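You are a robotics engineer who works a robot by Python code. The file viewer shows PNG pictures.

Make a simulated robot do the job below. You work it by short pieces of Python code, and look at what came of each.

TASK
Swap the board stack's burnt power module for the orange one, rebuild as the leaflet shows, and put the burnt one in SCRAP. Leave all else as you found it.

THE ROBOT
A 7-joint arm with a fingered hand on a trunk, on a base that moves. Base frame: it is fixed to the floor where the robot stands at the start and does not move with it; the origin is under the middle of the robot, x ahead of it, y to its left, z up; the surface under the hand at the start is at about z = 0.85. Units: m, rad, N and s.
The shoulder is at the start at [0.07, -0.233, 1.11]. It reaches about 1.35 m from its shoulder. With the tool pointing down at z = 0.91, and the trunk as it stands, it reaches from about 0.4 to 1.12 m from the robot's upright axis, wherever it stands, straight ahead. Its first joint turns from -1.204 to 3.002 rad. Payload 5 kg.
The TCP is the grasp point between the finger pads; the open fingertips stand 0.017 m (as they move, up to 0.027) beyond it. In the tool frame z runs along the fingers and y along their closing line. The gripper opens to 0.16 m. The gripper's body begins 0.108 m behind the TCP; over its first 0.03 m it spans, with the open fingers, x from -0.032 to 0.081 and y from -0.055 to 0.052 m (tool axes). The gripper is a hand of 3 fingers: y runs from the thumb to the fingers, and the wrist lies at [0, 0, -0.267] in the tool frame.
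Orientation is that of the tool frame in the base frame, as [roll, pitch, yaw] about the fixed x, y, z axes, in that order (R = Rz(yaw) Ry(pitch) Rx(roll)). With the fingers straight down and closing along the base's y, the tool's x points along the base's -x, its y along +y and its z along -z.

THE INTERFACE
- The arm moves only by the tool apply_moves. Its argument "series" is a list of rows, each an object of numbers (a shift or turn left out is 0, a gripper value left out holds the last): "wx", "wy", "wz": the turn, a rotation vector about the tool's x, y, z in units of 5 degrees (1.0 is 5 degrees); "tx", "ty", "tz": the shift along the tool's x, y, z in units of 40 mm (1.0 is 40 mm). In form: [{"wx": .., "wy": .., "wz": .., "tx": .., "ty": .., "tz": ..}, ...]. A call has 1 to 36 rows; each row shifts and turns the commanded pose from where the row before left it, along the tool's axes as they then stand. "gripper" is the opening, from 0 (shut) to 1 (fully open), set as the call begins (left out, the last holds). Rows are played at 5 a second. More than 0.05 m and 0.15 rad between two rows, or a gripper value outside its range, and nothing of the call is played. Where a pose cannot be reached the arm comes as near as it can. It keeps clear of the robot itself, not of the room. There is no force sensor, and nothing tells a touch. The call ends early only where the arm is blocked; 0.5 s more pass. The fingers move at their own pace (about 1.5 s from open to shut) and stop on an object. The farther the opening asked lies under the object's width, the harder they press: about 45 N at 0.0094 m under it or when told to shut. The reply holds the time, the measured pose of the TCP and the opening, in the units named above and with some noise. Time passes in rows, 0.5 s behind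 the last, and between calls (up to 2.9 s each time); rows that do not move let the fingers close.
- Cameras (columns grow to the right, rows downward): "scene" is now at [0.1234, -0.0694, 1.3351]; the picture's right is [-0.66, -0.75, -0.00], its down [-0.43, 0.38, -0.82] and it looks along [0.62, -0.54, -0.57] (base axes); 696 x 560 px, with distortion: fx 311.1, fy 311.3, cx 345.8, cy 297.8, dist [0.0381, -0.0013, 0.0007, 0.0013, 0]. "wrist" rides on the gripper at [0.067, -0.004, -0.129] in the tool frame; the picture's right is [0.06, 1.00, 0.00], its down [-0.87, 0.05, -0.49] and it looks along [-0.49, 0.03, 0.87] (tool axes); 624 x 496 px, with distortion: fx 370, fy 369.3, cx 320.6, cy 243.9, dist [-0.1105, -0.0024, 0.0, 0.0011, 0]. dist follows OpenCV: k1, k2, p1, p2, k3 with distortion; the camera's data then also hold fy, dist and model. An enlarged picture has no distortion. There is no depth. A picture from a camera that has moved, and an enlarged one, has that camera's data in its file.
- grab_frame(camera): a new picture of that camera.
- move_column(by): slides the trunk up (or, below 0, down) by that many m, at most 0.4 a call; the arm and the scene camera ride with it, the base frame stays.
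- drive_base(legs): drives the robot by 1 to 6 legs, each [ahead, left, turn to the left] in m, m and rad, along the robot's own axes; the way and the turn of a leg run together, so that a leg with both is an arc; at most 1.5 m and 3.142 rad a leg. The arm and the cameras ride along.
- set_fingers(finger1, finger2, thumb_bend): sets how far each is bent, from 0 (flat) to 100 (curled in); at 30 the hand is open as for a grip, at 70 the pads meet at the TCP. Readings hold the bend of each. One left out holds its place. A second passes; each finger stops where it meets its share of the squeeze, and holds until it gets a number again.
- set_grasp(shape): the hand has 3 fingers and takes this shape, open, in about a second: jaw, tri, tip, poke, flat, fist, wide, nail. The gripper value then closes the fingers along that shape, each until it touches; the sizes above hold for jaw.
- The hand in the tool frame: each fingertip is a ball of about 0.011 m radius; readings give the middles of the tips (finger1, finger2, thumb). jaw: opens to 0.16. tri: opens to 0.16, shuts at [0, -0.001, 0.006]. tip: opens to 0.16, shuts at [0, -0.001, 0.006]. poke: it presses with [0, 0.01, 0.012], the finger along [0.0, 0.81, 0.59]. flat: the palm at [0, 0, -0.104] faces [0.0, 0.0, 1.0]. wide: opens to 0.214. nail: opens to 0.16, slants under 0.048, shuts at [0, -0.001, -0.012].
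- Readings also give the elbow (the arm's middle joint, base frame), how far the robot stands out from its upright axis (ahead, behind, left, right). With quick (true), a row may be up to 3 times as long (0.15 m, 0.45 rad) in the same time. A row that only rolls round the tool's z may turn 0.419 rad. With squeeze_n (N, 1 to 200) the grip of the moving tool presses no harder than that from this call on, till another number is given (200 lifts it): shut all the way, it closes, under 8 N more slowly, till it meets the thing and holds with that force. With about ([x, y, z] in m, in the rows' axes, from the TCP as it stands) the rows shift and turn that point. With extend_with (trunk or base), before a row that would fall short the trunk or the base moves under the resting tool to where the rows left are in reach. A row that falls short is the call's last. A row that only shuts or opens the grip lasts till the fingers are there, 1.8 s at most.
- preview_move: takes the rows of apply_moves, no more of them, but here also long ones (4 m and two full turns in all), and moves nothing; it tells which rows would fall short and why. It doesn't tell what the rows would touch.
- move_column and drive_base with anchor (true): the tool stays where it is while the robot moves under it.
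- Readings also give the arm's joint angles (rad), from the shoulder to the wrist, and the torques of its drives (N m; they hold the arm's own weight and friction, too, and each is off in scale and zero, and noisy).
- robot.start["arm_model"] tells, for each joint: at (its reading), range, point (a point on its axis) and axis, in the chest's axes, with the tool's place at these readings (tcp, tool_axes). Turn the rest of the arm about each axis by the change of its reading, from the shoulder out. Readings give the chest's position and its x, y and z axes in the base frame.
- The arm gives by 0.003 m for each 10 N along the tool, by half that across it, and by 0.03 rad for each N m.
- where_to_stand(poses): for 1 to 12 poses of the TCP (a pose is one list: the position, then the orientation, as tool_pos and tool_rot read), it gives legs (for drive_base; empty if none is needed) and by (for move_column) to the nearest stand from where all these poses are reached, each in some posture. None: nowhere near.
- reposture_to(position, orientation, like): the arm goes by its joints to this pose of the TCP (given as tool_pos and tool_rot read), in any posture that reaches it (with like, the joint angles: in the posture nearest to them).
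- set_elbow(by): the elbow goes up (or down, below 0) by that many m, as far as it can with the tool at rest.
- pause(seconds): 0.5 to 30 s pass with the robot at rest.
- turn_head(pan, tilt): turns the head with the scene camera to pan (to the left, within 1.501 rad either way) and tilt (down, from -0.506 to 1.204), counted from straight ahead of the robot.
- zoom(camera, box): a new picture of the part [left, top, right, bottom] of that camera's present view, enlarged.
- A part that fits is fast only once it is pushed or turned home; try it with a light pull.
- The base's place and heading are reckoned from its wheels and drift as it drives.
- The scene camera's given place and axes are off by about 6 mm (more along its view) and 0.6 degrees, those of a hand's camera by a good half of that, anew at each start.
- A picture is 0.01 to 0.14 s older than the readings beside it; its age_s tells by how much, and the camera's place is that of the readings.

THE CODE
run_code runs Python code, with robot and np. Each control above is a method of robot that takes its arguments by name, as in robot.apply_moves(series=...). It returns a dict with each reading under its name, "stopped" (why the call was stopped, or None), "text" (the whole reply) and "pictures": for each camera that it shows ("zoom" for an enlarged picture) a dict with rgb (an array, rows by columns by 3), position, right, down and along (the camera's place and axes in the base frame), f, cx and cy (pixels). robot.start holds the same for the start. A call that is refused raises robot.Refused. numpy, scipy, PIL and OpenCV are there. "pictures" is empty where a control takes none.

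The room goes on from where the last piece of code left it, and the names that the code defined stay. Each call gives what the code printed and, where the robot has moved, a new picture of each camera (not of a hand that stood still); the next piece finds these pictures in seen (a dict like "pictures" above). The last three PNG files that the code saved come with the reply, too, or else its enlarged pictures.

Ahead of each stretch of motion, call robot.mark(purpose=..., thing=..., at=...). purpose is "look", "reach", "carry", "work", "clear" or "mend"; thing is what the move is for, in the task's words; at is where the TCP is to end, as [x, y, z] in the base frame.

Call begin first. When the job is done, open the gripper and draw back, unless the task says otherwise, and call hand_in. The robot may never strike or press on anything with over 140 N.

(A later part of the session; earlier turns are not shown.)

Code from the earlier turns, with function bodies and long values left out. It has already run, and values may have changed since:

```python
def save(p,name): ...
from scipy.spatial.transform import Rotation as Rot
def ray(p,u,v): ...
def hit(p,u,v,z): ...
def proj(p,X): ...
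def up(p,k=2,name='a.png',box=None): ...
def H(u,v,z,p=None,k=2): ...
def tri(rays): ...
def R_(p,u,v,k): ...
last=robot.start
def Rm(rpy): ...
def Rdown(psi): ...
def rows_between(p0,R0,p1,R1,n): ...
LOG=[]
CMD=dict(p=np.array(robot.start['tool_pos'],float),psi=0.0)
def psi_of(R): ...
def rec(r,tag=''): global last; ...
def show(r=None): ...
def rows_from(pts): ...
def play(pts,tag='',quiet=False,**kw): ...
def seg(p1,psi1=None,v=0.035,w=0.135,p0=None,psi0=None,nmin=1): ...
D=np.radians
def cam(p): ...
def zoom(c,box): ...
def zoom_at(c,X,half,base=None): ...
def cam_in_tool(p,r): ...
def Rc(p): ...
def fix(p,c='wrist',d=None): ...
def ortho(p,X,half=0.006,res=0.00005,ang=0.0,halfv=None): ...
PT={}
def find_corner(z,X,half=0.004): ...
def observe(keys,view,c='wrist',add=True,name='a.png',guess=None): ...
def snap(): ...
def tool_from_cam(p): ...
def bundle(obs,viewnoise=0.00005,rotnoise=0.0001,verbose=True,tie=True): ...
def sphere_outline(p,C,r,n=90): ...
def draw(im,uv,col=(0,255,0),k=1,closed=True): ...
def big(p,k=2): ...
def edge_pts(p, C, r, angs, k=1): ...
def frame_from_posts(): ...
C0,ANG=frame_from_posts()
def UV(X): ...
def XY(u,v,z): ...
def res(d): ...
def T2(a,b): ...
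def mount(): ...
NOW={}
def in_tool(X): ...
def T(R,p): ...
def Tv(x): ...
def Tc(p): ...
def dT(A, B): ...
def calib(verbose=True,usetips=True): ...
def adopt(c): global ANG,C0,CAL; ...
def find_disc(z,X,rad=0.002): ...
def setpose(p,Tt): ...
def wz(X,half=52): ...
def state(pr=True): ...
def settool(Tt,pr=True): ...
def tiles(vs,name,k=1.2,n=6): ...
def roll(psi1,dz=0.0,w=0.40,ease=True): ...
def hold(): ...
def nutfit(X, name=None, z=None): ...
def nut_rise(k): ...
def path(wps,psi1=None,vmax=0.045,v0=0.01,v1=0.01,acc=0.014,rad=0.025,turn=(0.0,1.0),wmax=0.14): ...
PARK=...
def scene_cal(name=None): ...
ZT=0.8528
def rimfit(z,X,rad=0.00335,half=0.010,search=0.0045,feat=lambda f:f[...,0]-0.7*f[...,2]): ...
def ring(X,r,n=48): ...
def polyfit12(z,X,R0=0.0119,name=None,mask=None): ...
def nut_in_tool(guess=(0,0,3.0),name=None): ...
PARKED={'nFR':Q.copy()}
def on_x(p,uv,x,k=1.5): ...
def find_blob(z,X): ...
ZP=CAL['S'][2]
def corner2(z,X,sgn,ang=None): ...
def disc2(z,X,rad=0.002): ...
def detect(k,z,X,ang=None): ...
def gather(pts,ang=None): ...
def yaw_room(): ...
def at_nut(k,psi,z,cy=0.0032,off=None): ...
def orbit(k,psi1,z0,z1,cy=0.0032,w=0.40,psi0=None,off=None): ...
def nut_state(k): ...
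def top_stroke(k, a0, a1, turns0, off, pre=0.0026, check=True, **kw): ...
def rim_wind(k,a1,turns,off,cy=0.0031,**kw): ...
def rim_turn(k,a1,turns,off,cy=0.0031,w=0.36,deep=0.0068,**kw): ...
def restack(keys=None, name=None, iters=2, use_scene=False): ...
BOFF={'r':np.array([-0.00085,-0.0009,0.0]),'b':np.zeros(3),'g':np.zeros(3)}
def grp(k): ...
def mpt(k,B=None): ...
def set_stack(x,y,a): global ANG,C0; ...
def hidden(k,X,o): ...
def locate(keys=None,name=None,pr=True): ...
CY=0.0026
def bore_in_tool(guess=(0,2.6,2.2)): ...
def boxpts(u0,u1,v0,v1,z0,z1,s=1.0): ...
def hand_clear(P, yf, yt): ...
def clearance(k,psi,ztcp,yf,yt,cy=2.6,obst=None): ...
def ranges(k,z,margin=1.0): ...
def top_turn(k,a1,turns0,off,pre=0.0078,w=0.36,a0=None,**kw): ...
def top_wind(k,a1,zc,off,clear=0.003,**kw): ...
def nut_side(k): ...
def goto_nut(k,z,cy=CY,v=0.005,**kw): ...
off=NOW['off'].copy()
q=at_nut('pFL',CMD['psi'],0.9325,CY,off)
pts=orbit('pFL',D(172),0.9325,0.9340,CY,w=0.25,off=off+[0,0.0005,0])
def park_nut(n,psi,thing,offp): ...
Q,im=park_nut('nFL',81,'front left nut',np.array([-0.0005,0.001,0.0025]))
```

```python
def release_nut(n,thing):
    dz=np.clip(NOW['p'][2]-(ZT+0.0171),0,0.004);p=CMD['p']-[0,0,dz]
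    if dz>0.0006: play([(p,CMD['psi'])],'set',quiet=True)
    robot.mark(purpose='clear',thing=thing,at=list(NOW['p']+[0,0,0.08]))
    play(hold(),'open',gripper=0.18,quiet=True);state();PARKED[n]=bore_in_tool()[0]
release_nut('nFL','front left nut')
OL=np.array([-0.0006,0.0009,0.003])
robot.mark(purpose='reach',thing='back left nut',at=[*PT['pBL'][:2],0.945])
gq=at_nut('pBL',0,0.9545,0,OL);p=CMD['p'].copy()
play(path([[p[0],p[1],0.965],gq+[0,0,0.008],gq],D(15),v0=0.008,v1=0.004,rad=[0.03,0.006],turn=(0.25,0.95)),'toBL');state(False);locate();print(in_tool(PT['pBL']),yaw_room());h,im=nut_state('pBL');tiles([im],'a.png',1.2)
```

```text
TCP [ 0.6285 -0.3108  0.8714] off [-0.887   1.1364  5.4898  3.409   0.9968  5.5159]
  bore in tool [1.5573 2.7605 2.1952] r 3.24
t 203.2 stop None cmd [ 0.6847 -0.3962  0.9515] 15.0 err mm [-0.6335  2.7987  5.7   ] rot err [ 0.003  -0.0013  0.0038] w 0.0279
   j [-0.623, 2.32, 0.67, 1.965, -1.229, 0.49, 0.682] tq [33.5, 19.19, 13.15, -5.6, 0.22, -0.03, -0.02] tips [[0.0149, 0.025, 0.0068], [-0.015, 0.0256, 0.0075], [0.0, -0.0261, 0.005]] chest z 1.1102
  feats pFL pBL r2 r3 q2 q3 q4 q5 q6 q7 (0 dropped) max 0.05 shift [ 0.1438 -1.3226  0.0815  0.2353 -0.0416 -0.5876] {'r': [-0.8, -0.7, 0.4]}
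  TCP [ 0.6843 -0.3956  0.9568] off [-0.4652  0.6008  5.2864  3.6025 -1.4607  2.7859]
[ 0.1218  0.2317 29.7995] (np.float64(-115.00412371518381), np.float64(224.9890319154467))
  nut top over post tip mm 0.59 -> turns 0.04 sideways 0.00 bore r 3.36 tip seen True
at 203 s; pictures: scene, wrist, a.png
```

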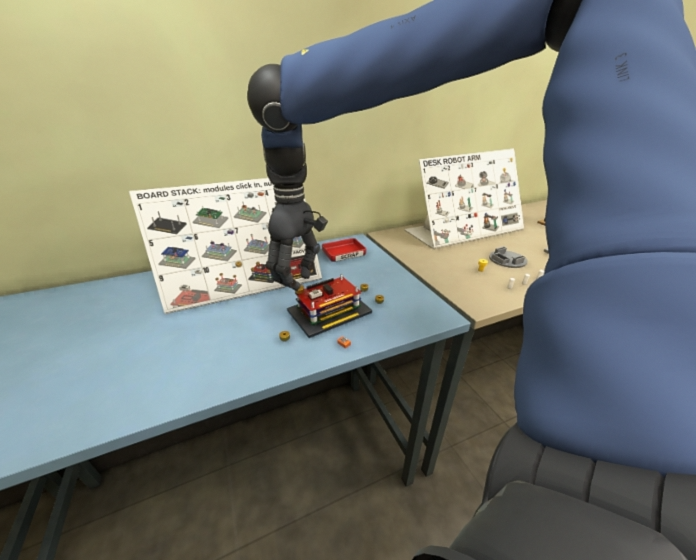

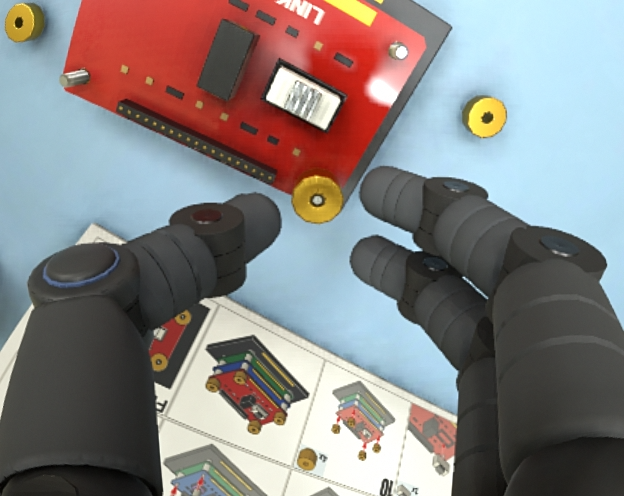

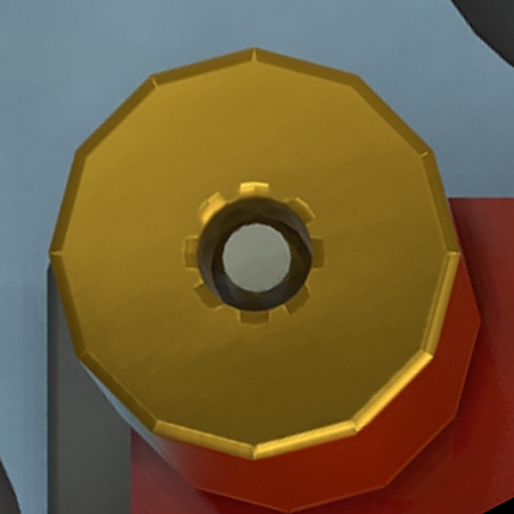

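```python
OL=np.array([-0.0005,0.0010,0.0040])
robot.mark(purpose='work',thing='back left nut',at=[*PT['pBL'][:2],0.946])
s0=nut_side('pBL')
zc=top_turn('pBL',215,0,OL,pre=0.008,gripper=0.0,squeeze_n=5);s1=nut_side('pBL')
top_wind('pBL',-100,zc,OL,quiet=True);zc=top_turn('pBL',215,0.55,OL,pre=0.008);s2=nut_side('pBL');state(False);locate();print(in_tool(PT['pBL']))
tiles([s0,s1,s2],'a.png',2.7)
```

```text
t 207.5 stop None cmd [ 0.6846 -0.3963  0.9333] 215.0 err mm [ 0.5665  0.9987 11.2068] rot err [ 0.003  -0.0015 -0.0029] w 0.0
   j [-0.525, 2.443, 0.436, 1.984, -0.991, 0.541, -2.745] tq [26.27, 17.19, 8.08, -5.0, 0.21, -0.91, 0.05] tips [[0.0151, 0.0063, 0.0044], [-0.0156, 0.0052, 0.0047], [-0.0002, -0.0068, 0.0032]] chest z 1.1108
t 216.1 stop None cmd [ 0.6846 -0.3963  0.9342] 215.0 err mm [-0.1335  1.7987 11.1374] rot err [ 0.0024 -0.0044  0.0051] w 0.0
   j [-0.517, 2.447, 0.426, 1.988, -0.979, 0.543, -2.749] tq [25.86, 16.18, 5.45, -1.19, -1.2, 0.72, 0.21] tips [[0.0151, 0.0063, 0.0044], [-0.0158, 0.0047, 0.0057], [0.0001, -0.0071, 0.0032]] chest z 1.1093
  feats pFR r1 r4 q0 q2 (0 dropped) max 0.22 shift [-0.127   0.5809  0.0987 -0.3415  0.5645 -0.9435] {'r': [-0.5, -0.9, 0.8]}
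  TCP [ 0.6851 -0.3946  0.9457] off [ 0.4614  1.6549 11.4936  3.2665 -3.7399  3.9295]
[-1.2553 -0.0098 18.6626]
at 216 s; pictures: scene, wrist, a.png
```

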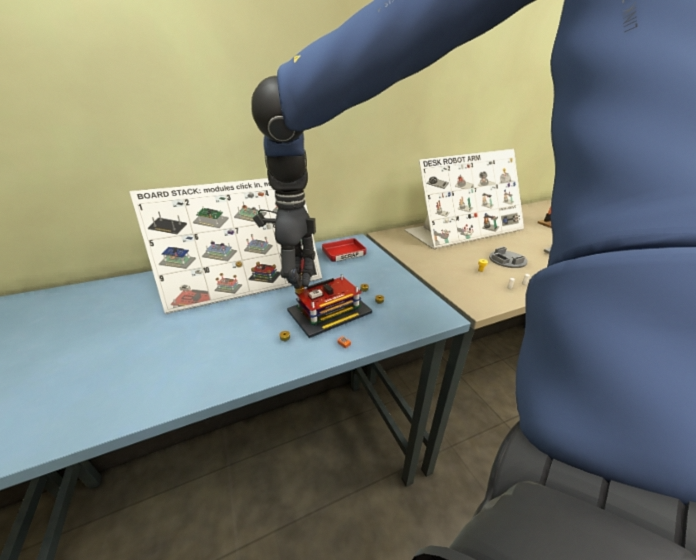

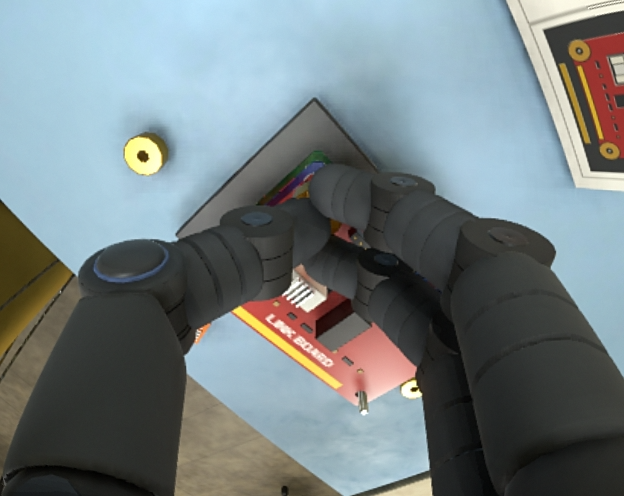

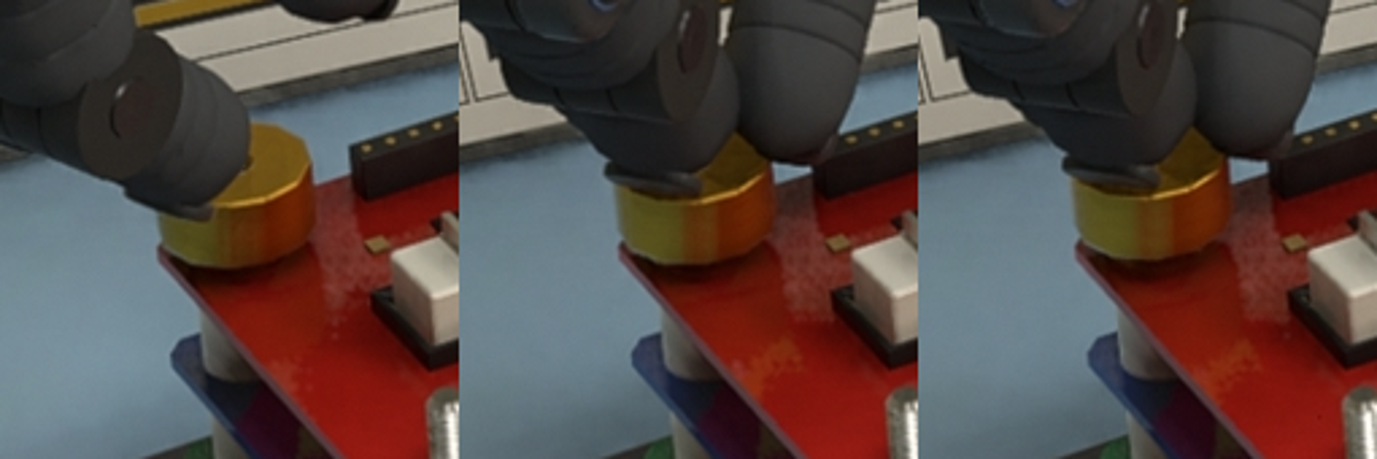

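```python
top_wind('pBL',-103,zc,OL,quiet=True);zc=top_turn('pBL',217,1.42,OL,pre=0.008,quiet=True)
top_wind('pBL',-106,zc,OL,quiet=True);zc=top_turn('pBL',181,2.3,OL,pre=0.008)
zu=zc+0.002
play([(at_nut('pBL',CMD['psi'],zc-0.002,0,OL),CMD['psi']),(at_nut('pBL',CMD['psi'],zu,0.001,OL),CMD['psi'])],'lift',quiet=True)
play([(at_nut('pBL',D(179),zu-0.001,CY,OL),D(179))]*3,'open',gripper=0.026/0.16);state(False);locate();print(in_tool(PT['pBL']));h,im=nut_state('pBL');tiles([im],'a.png',1.2)
```

```text
t 233.0 stop None cmd [ 0.6846 -0.3963  0.9355] 181.0 err mm [ 1.3665  2.1987 11.5624] rot err [ 0.0037 -0.0039  0.0026] w 0.0
   j [-0.494, 2.484, 0.377, 1.988, -0.925, 0.562, -2.14] tq [28.9, 16.3, 7.68, -4.06, -0.95, 0.4, 0.08] tips [[0.0151, 0.0063, 0.0044], [-0.0148, 0.0046, 0.0049], [-0.0002, -0.0071, 0.0028]] chest z 1.1085
t 234.9 stop None cmd [ 0.6847 -0.3937  0.9445] 179.0 err mm [-1.0789  0.9991  7.1624] rot err [-0.0006  0.002   0.0085] w 0.0252
   j [-0.525, 2.431, 0.466, 1.983, -1.031, 0.548, -2.135] tq [33.87, 18.27, 12.01, -7.48, 0.16, -0.07, 0.17] tips [[0.014, 0.0236, 0.0057], [-0.015, 0.023, 0.0067], [-0.0002, -0.0255, 0.0049]] chest z 1.1081
  feats pFL pBL r2 r3 q2 (0 dropped) max 0.14 shift [-0.3109  0.2914  0.1034  0.2469  0.1507  0.7548] {'r': [-0.5, -1.0, -1.2]}
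  TCP [ 0.6835 -0.393   0.9519] off [-1.1302  0.6982  7.3171  0.168   3.1995  7.9119]
[ 0.6863  2.2952 24.8647]
  nut top over post tip mm 2.74 -> turns 2.19 sideways -0.07 bore r 3.71 tip seen True
at 235 s; pictures: scene, wrist, a.png
```

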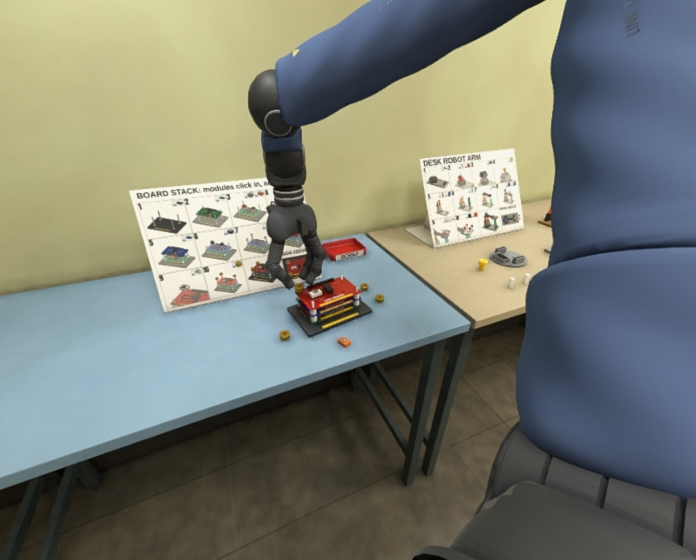

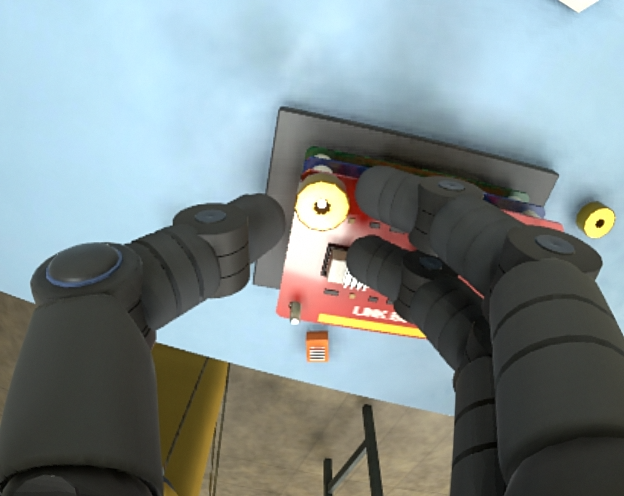

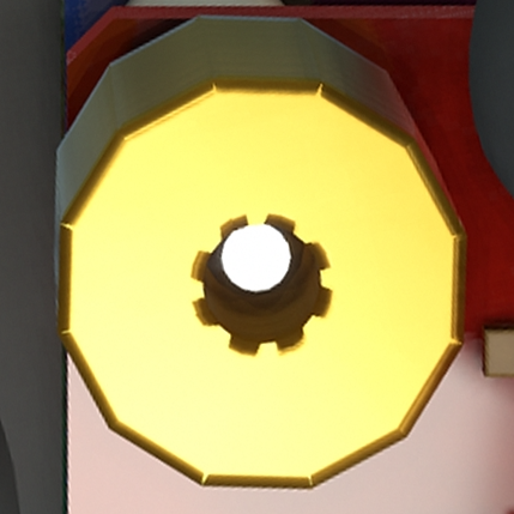

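```python
robot.mark(purpose='reach',thing='back left nut',at=[*PT['pBL'][:2],0.933])
off=NOW['off'].copy();q=at_nut('pBL',D(173),0.9345,CY,off)
pts=seg(q,D(173),v=0.005);play(pts+[pts[-1]],'deep');state(False);locate();print(in_tool(PT['pBL']))
z=wz(PT['pBL']);tiles([ortho(z,PT['pBL'],0.015,0.00005,ANG)[0]],'a.png',1.2)
```

```text
t 236.4 stop None cmd [ 0.6856 -0.3934  0.9272] 173.0 err mm [-2.7805  1.0162  5.9171] rot err [-0.0005  0.0011  0.0032] w 0.0255
   j [-0.583, 2.382, 0.536, 1.988, -1.086, 0.497, -2.033] tq [35.65, 18.12, 12.71, -7.55, 0.14, 0.09, 0.04] tips [[0.014, 0.0236, 0.0057], [-0.015, 0.023, 0.0067], [-0.0002, -0.0255, 0.0049]] chest z 1.1086
  feats pFL pBL r2 r3 q2 (0 dropped) max 0.11 shift [0.5412 0.3578 0.1236 0.2538 0.2178 0.0426] {'r': [-0.5, -1.1, -2.6]}
  TCP [ 0.6838 -0.3924  0.9332] off [-1.8105  1.0036  6.0131  0.0882  1.6052  3.7822]
[0.7118 2.8223 6.2076]
at 236 s; pictures: scene, wrist, a.png
```

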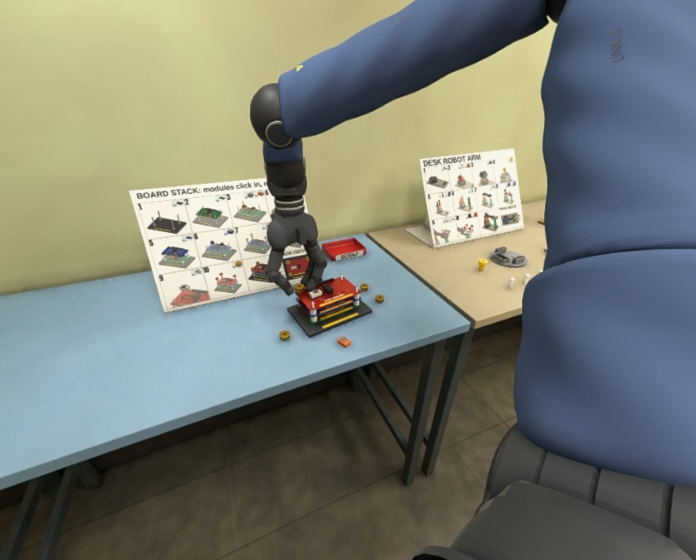

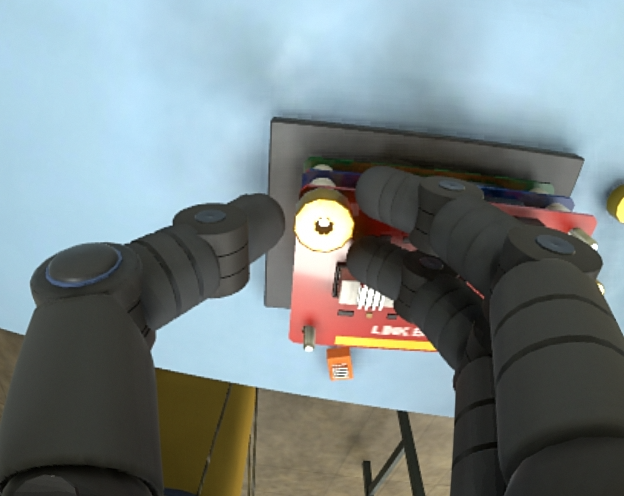

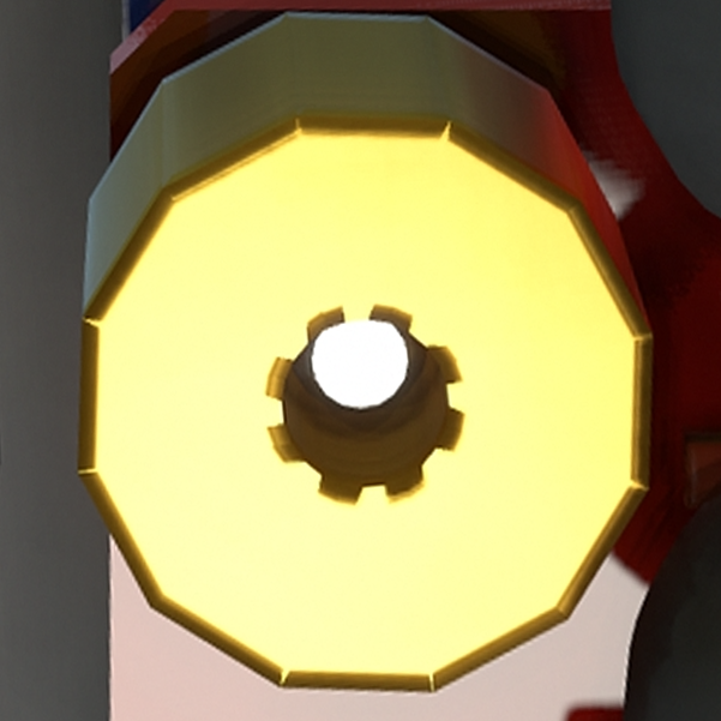

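```python
robot.mark(purpose='work',thing='back left nut',at=[*PT['pBL'][:2],0.936])
off=NOW['off'].copy();q=at_nut('pBL',D(171),0.9327,CY,off)
play([(q,D(171))],'set',quiet=True)
play(hold(),'close',gripper=0.0,squeeze_n=10,quiet=True)
pts=[(q,D(171))]+orbit('pBL',D(195),0.9327,0.9350,CY,w=0.11,off=off)
play(pts,'last');state(False);locate();print(in_tool(PT['pBL']))
z=wz(PT['pBL']);tiles([ortho(z,PT['pBL'],0.015,0.00005,ANG)[0]],'a.png',1.2)
```

```text
t 239.5 stop None cmd [ 0.6853 -0.3938  0.929 ] 195.0 err mm [-2.0711 -0.8091  5.1131] rot err [0.0006 0.0002 0.0012] w 0.0114
   j [-0.593, 2.37, 0.56, 1.984, -1.112, 0.492, -2.423] tq [38.53, 19.53, 17.13, -8.54, 0.74, -0.42, 0.14] tips [[0.0148, 0.0138, 0.0065], [-0.015, 0.0141, 0.0068], [0.0004, -0.0184, 0.0052]] chest z 1.1088
  feats pFL pBL r1 r2 r3 r4 q1 q2 (0 dropped) max 0.29 shift [-0.1411  1.1112 -0.1894 -0.2686  1.3403 -1.5959] {'r': [-0.6, -1.0, -0.9]}
  TCP [ 0.6839 -0.3935  0.9338] off [-1.3537  0.2531  4.8074  0.2295  2.5681 -0.4696]
[-0.2297  1.763   6.8057]
at 239 s; pictures: scene, wrist, a.png
```

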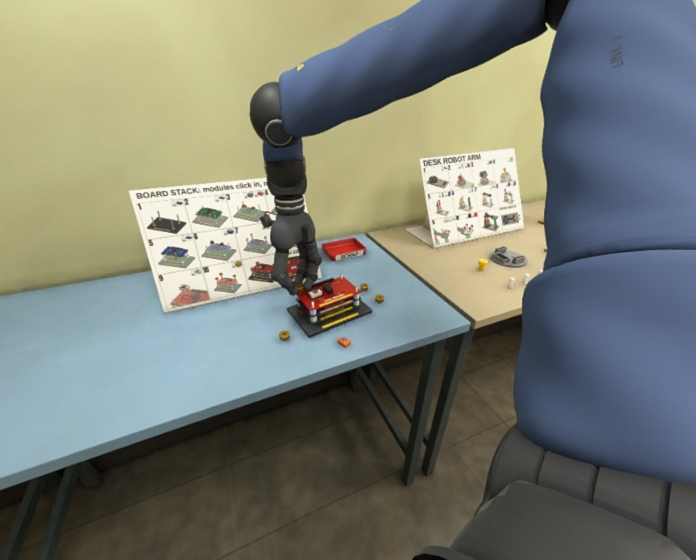

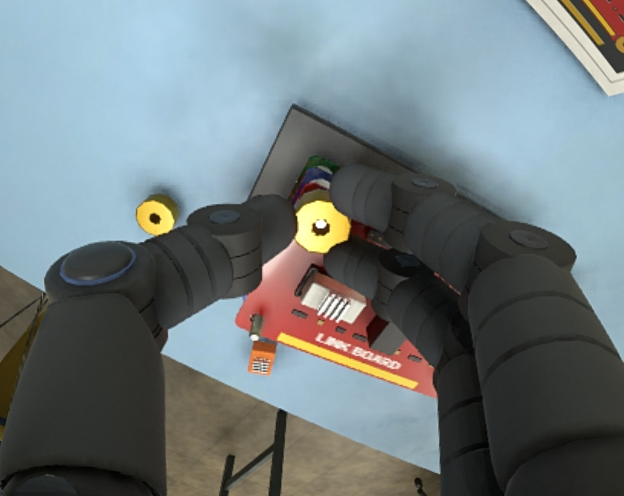

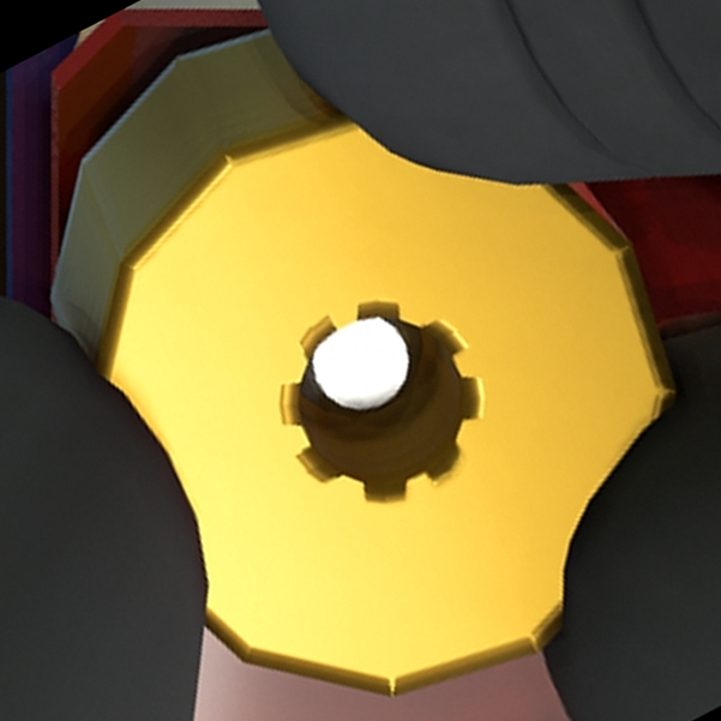

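```python
play(orbit('pBL',D(207),0.9350,0.9360,CY,w=0.08,off=off),'last');state(False);locate();print(in_tool(PT['pBL']));Q,im=bore_in_tool()
z=wz(PT['pBL']);tiles([ortho(z,PT['pBL'],0.015,0.00005,ANG)[0]],'a.png',1.2)
```

```text
t 240.5 stop None cmd [ 0.6848 -0.394   0.93  ] 207.0 err mm [-2.2636  1.7857  5.9131] rot err [-0.0009  0.0052  0.0008] w 0.0131
   j [-0.581, 2.386, 0.536, 1.984, -1.089, 0.504, -2.625] tq [34.34, 19.72, 12.84, -5.74, 0.36, -0.07, 0.07] tips [[0.0148, 0.0138, 0.0065], [-0.015, 0.0141, 0.0068], [0.0001, -0.0188, 0.0035]] chest z 1.1089
  feats pFR pFL r1 r2 r3 r4 q2 (0 dropped) max 0.13 shift [ 0.0148 -0.2969 -0.338   0.0979  0.2065  0.0924] {'r': [-0.6, -1.0, 0.7]}
  TCP [ 0.6835 -0.3926  0.9358] off [-1.3017  1.3414  5.8107 -0.4258  4.8267  1.3675]
[-0.5708  2.6851  8.8078]
  bore in tool [0.1196 2.0126 2.2005] r 3.43
at 241 s; pictures: scene, wrist, a.png
```

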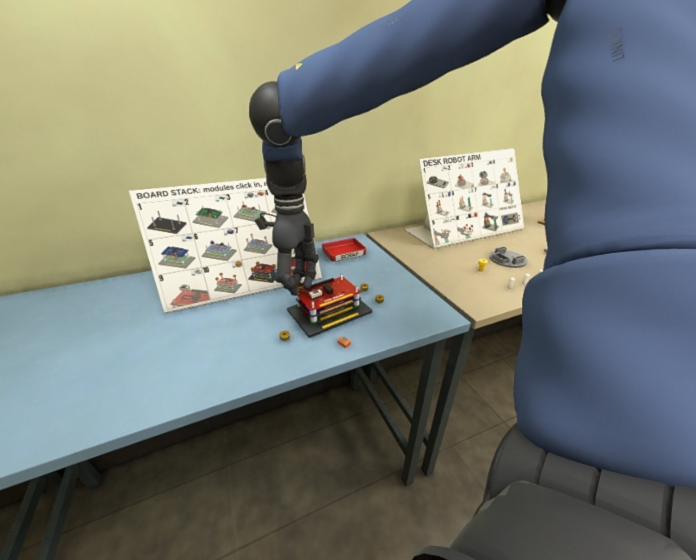

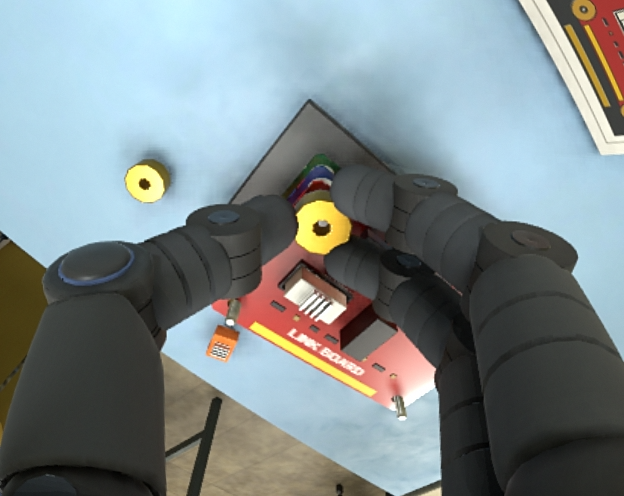

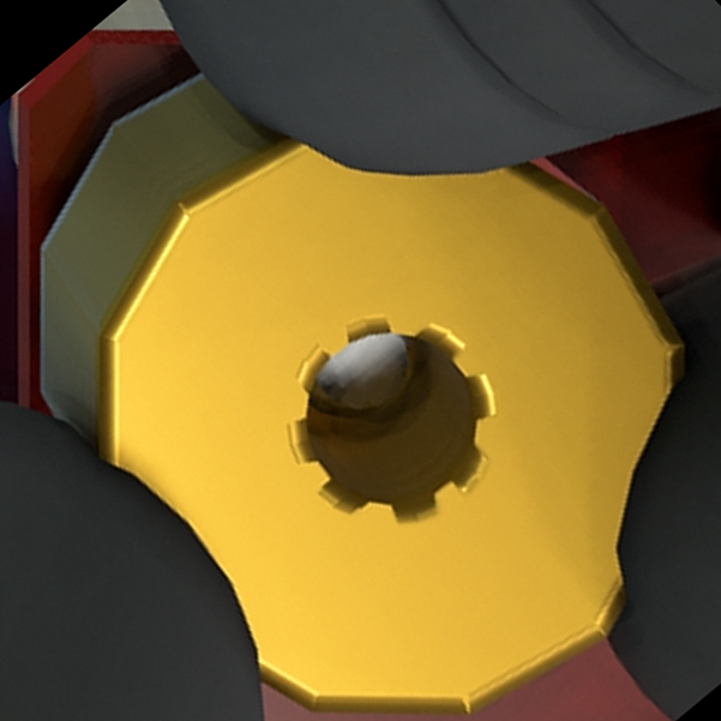

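```python
Q,im=park_nut('nBL',81,'back left nut',np.array([-0.0012,0.0012,0.0040]));tiles([im],'a.png',1.3)
```

```text
t 245.1 stop None cmd [ 0.6993 -0.3228  0.866 ] 81.0 err mm [-1.7611  0.0707  8.4   ] rot err [-0.0052 -0.0008  0.0059] w 0.0101
   j [-0.824, 2.381, 0.782, 1.995, -1.161, 0.372, -0.321] tq [40.95, 12.1, 13.68, -4.12, 0.21, -0.1, 0.09] tips [[0.0148, 0.0138, 0.0065], [-0.0148, 0.0139, 0.0073], [-0.0003, -0.0202, 0.0046]] chest z 1.1083
  TCP [ 0.698  -0.3238  0.8737] off [-1.2888 -1.0155  7.7491 -5.0238  0.5054  5.7282]
  bore in tool [0.6789 1.8824 2.2036] r 3.30
at 245 s; pictures: scene, wrist, a.png
```

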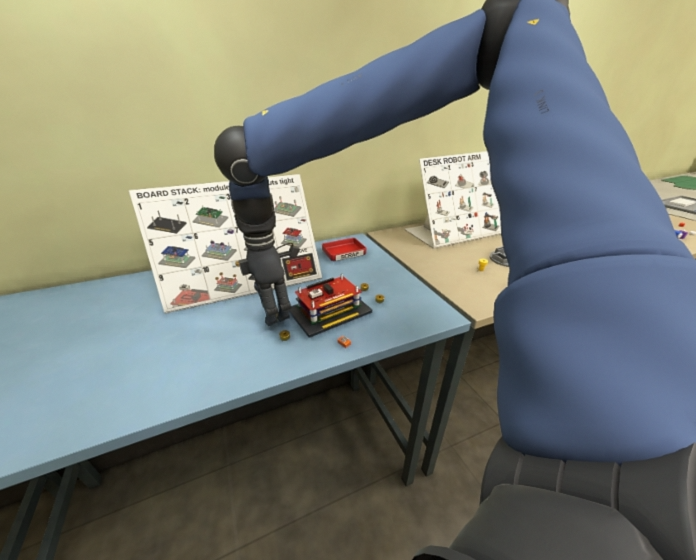

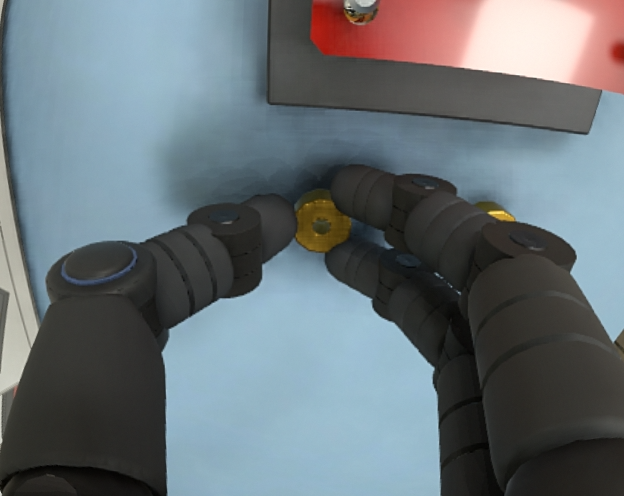

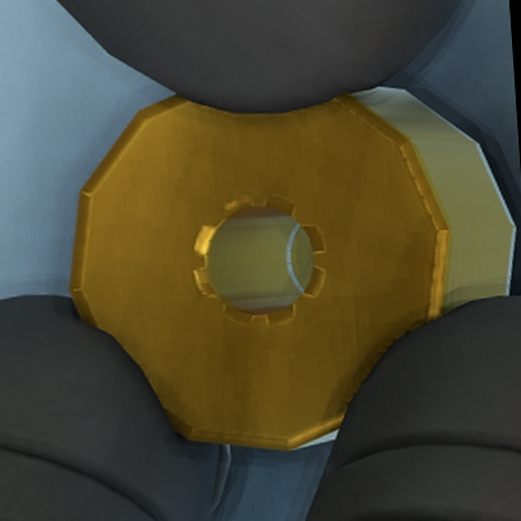

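```python
CMD['tilt']=0.0
def Rt(psi,a=None):
    a=CMD['tilt'] if a is None else a
    return Rdown(psi)@Rot.from_rotvec([a,0,0]).as_matrix()
def play(pts,tag='',quiet=False,**kw):
    for i in range(0,len(pts),36):
        part=pts[i:i+36];rows=[];p=CMD['p'].copy();R=Rt(CMD['psi']);a=CMD['tilt']
        for e in part:
            a=e[2] if len(e)>2 else a;R1=Rt(e[1],a);t=R.T@(np.array(e[0])-p)/0.04;w=Rot.from_matrix(R.T@R1).as_rotvec()/np.radians(5)
            row={k:float(v) for k,v in zip(['tx','ty','tz','wx','wy','wz'],[*t,*w]) if abs(v)>1e-7};rows.append(row or dict(tx=0.0));p=np.array(e[0],float);R=R1
        r=robot.apply_moves(series=rows,**kw)
        CMD.update(p=p,psi=part[-1][1],tilt=a);rec(r,tag);LOG[-1]['tilt']=a
        if r['stopped']: print('STOPPED',r['text']);raise RuntimeError('stopped')
    if not quiet: show(r)
    return r
def show(r=None):
    r=r or last
    print('t',r['t'],'cmd',CMD['p'],round(np.degrees(CMD['psi']),1),'w',r['grip_width'],'tips',(np.array(r['fingertips'])*1000).round(1).tolist(),'j',r['joint angles'])
def settool(Tt,pr=True):
    NOW.update(T=Tt,p=Tt[:3,3].copy(),R=Tt[:3,:3].copy(),off=Tt[:3,3]-CMD['p']);d=dT(Tt,T(Rt(CMD['psi']),CMD['p']));NOW['roff']=d[3:]
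    if pr: print('  TCP',NOW['p'],'off',(d*1000).round(1))
def with_tilt(pts,a):
    a0=CMD['tilt'];n=len(pts);return [(e[0],e[1],a0+(a-a0)*(i+1)/n) for i,e in enumerate(pts)]
def spin(p0,p1,psi0,psi1,w=0.40):
    d=psi1-psi0;n=max(2,int(np.ceil(abs(d)/w+1)),int(np.ceil(np.linalg.norm(np.array(p1)-p0)/0.0018)));ws=np.ones(n);ws[0]=ws[-1]=0.5;f=np.cumsum(ws)/ws.sum()
    return [(np.array(p0)+(np.array(p1)-p0)*x,psi0+d*x) for x in f]
def release_nut(n,thing,zt=17.1):
    dz=np.clip(NOW['p'][2]-(ZT+zt/1000),0,0.004);p=CMD['p']-[0,0,dz]
    if dz>0.0006: play([(p,CMD['psi'])],'set',quiet=True)
    robot.mark(purpose='clear',thing=thing,at=list(NOW['p']+[0,0,0.08]))
    play(hold(),'open',gripper=0.18,quiet=True);state();PARKED[n]=bore_in_tool()[0]
release_nut('nBL','back left nut',18.3)
ZR=ZP+0.05004
PSB=ANG+0.0
BC=XY(BOFF['r'][0],BOFF['r'][1],ZR)
robot.mark(purpose='reach',thing='red link board',at=[BC[0],BC[1],ZR+0.018])
OF=np.array([-0.0008,0.0008,0.005]);gq=np.array([BC[0],BC[1],0.968])-OF;p=CMD['p'].copy()
pts=path([[p[0],p[1],0.972],gq],D(10),v0=0.008,v1=0.004,rad=0.03,turn=(0.25,1.0))
pts+=spin(gq,gq-[0,0,0.009],D(10),PSB)
play(pts,'toRed',gripper=0.034/0.16);state(False);locate();print(yaw_room(),in_tool(BC))
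up(wz(BC,150),2,'a.png')
```

```text
TCP [ 0.6979 -0.3228  0.8709] off [-1.3  0.   7.5 -4.3 -0.9  6.7]
  bore in tool [1.6248 0.7297 2.2095] r 3.26
t 250.9 cmd [ 0.6404 -0.4494  0.954 ] -98.7 w 0.0327 tips [[14.9, 27.8, 7.4], [-14.9, 26.7, 5.5], [0.1, -29.3, 5.1]] j [-0.483, 2.248, 0.532, 2.028, -1.241, 0.489, 2.604]
  feats pFR pFL pBR pBL s2 r2 r3 q0 q1 q2 q4 q7 (0 dropped) max 0.13 shift [ 0.0264 -0.0363  0.1266 -0.1245  0.2897 -0.0904] {'r': [-0.6, -0.8, 0.3]}
  TCP [ 0.6385 -0.4485  0.9607] off [-1.9  0.9  6.7 -3.6 -0.9 -2.1]
(np.float64(-118.70787510960926), np.float64(221.28528052102124)) [ 0.2609  1.0025 47.9111]
at 251 s; pictures: scene, wrist, a.png
```

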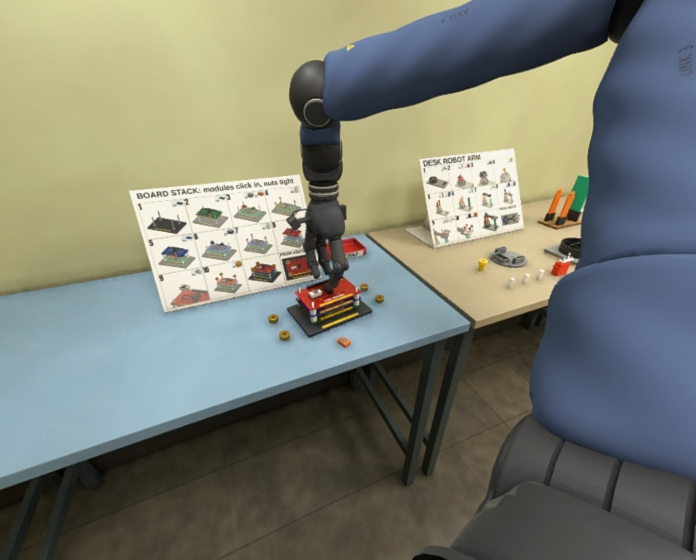

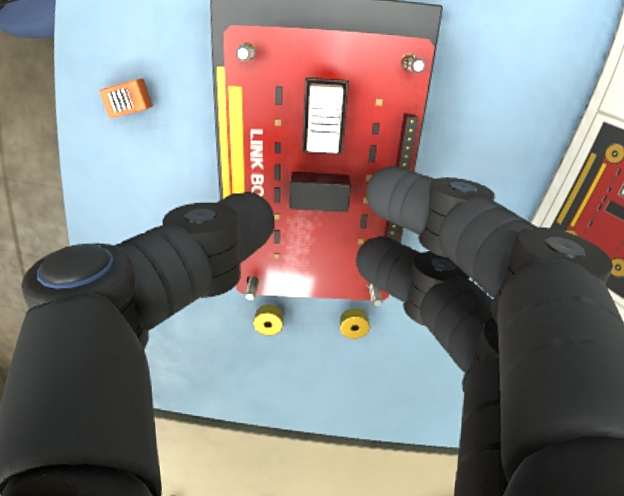

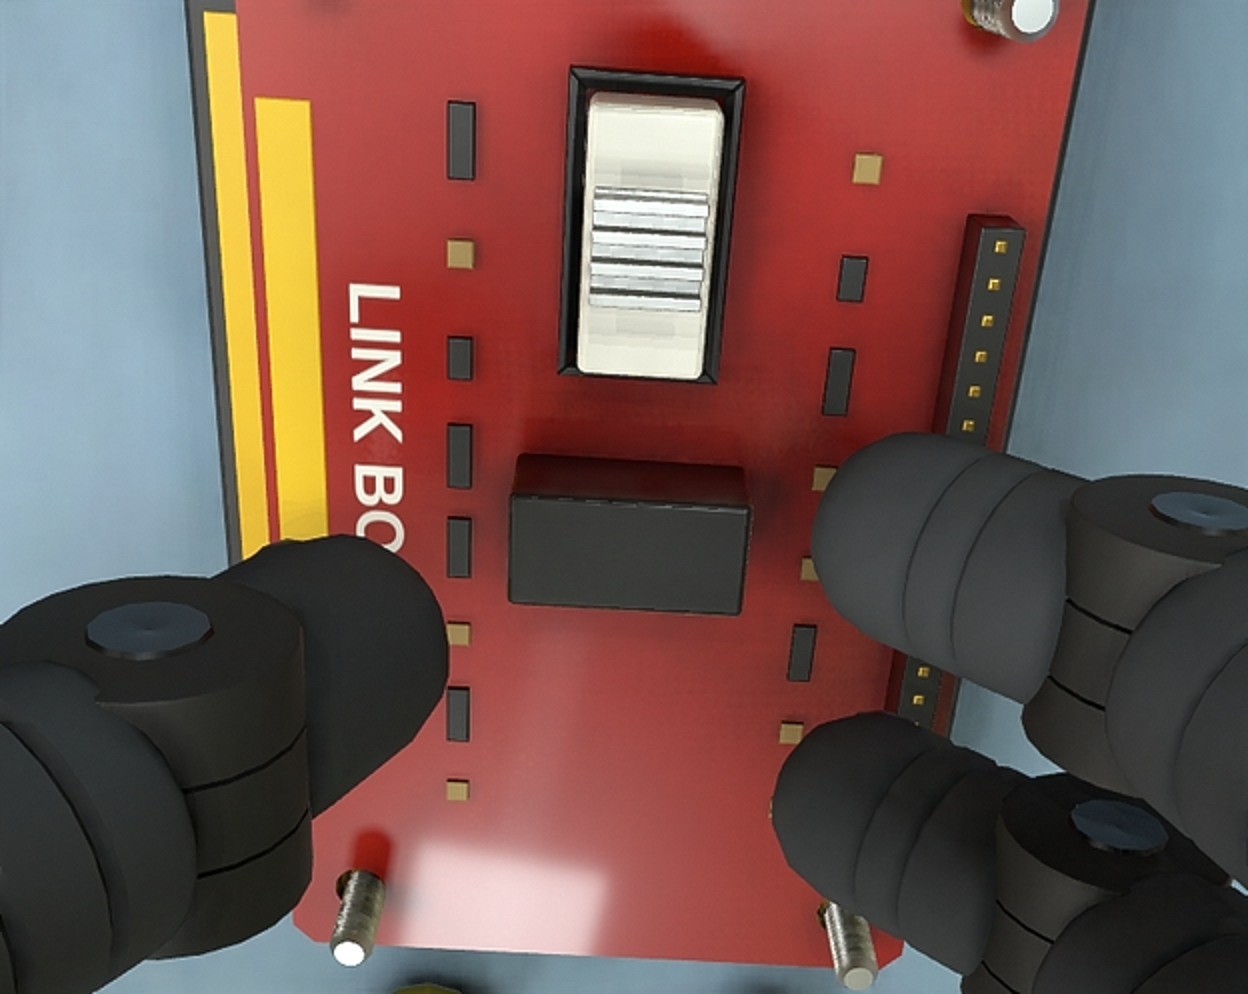

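```python
z=wz(BC,150)
for uv in [(511,493),(752,502),(743,615),(509,603)]: print('top',UV(H(*uv,ZR+0.015,z)))
for uv in [(518,453),(746,465)]: print('bot',UV(H(*uv,ZR,z)))
TILT=D(-1.5);CYB=0.0028
R=Rt(0.0,TILT)
for w in (18,24,30,33):
    t=np.array([0,-2.8,18.0])
    print(w,[round(hand_clear((O-t)@R,11+w/2,-12-w/2),1) for O in (boxpts(-38,38,36.5,40.5,0,8),boxpts(-50.5,-17.5,-9.5,9.5,0,3),boxpts(-48,-20,-7,7,0,11),boxpts(-7,7,-14,14,0,15),boxpts(-22,22,22.5,25.5,0,1),boxpts(-22,22,-22.5,-19.5,0,1),boxpts(-40,40,-40,36,-1,0))])
```

```text
top [ -7.6826 -14.5064 927.7976]
top [ -8.3468  12.8918 927.7976]
top [  5.7704  13.3079 927.7976]
top [  5.9717 -14.4208 927.7976]
bot [ -7.3242 -14.6835 912.7976]
bot [ -7.5761  13.3375 912.7976]
18 [np.float64(4.6), np.float64(1.9), np.float64(0.9), np.float64(-2.0), np.float64(1.4), np.float64(0.3), np.float64(-0.4)]
24 [np.float64(3.1), np.float64(4.0), np.float64(3.6), np.float64(-0.5), np.float64(-0.7), np.float64(0.9), np.float64(-0.3)]
30 [np.float64(1.4), np.float64(6.4), np.float64(6.5), np.float64(1.6), np.float64(-0.8), np.float64(2.1), np.float64(-0.3)]
33 [np.float64(0.6), np.float64(7.6), np.float64(7.9), np.float64(2.8), np.float64(0.4), np.float64(3.0), np.float64(-0.1)]
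at 251 s; pictures: 1257_zoom.png
```

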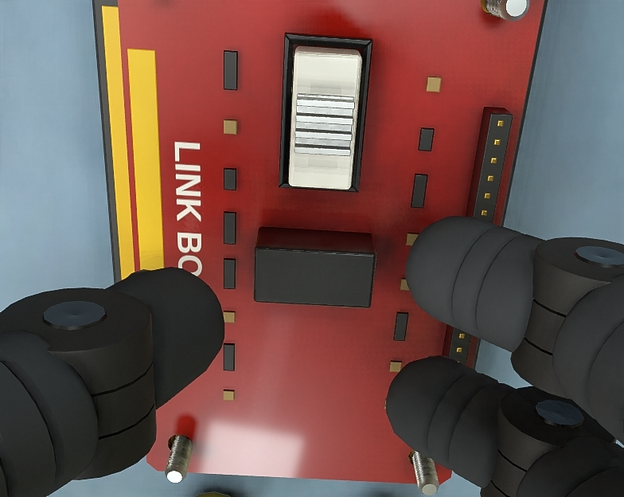

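```python
def tcp_for(X,psi,loc,a=None): return np.array(X)-Rt(psi,a)@(np.array(loc)/1000)
def ease_to(q,psi=None,a=None,v=0.007):
    psi=CMD['psi'] if psi is None else psi;p=CMD['p'].copy();L=np.linalg.norm(q-p);n=max(1,int(np.ceil(L/v)))+1
    ws=np.ones(n);ws[-1]=0.3
    if n>3: ws[0]=0.6;ws[-2]=0.7
    f=np.cumsum(ws)/ws.sum();a=CMD['tilt'] if a is None else a
    return [(p+(q-p)*x,CMD['psi']+(psi-CMD['psi'])*x,CMD['tilt']+(a-CMD['tilt'])*x) for x in f]
BC=XY(BOFF['r'][0],BOFF['r'][1],ZR)
tg=tcp_for(BC,PSB,(0,2.8,0),TILT)+[0,0,0.0205]
play(ease_to(tg-NOW['off'],PSB,TILT),'down',gripper=0.029/0.16);state(False);locate();BC=XY(BOFF['r'][0],BOFF['r'][1],ZR);print(in_tool(BC+[0,0,0.015]),NOW['p'][2]-ZR)
up(wz(BC,110),1.6,'a.png');up(zoom('scene',[298,262,360,312]),1.5,'b.png')
```

```text
t 252.3 cmd [ 0.6389 -0.4491  0.9265] -98.7 w 0.0271 tips [[15.7, 24.8, 7.4], [-15.6, 24.4, 6.6], [0.3, -26.2, 5.6]] j [-0.508, 2.224, 0.525, 2.059, -1.203, 0.428, 2.628]
  feats pFR pFL pBL s2 r2 r3 q2 q3 q5 q7 (0 dropped) max 0.13 shift [-0.6275  0.4514  0.4521 -0.5823  0.8091  0.102 ] {'r': [-0.6, -0.8, 0.2]}
  TCP [ 0.6379 -0.4476  0.9326] off [-1.   1.5  6.1  4.3  4.5  0.3]
[-0.7724  1.9293  4.8194] 0.019780314555142953
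at 252 s; pictures: scene, wrist, a.png, b.png
```

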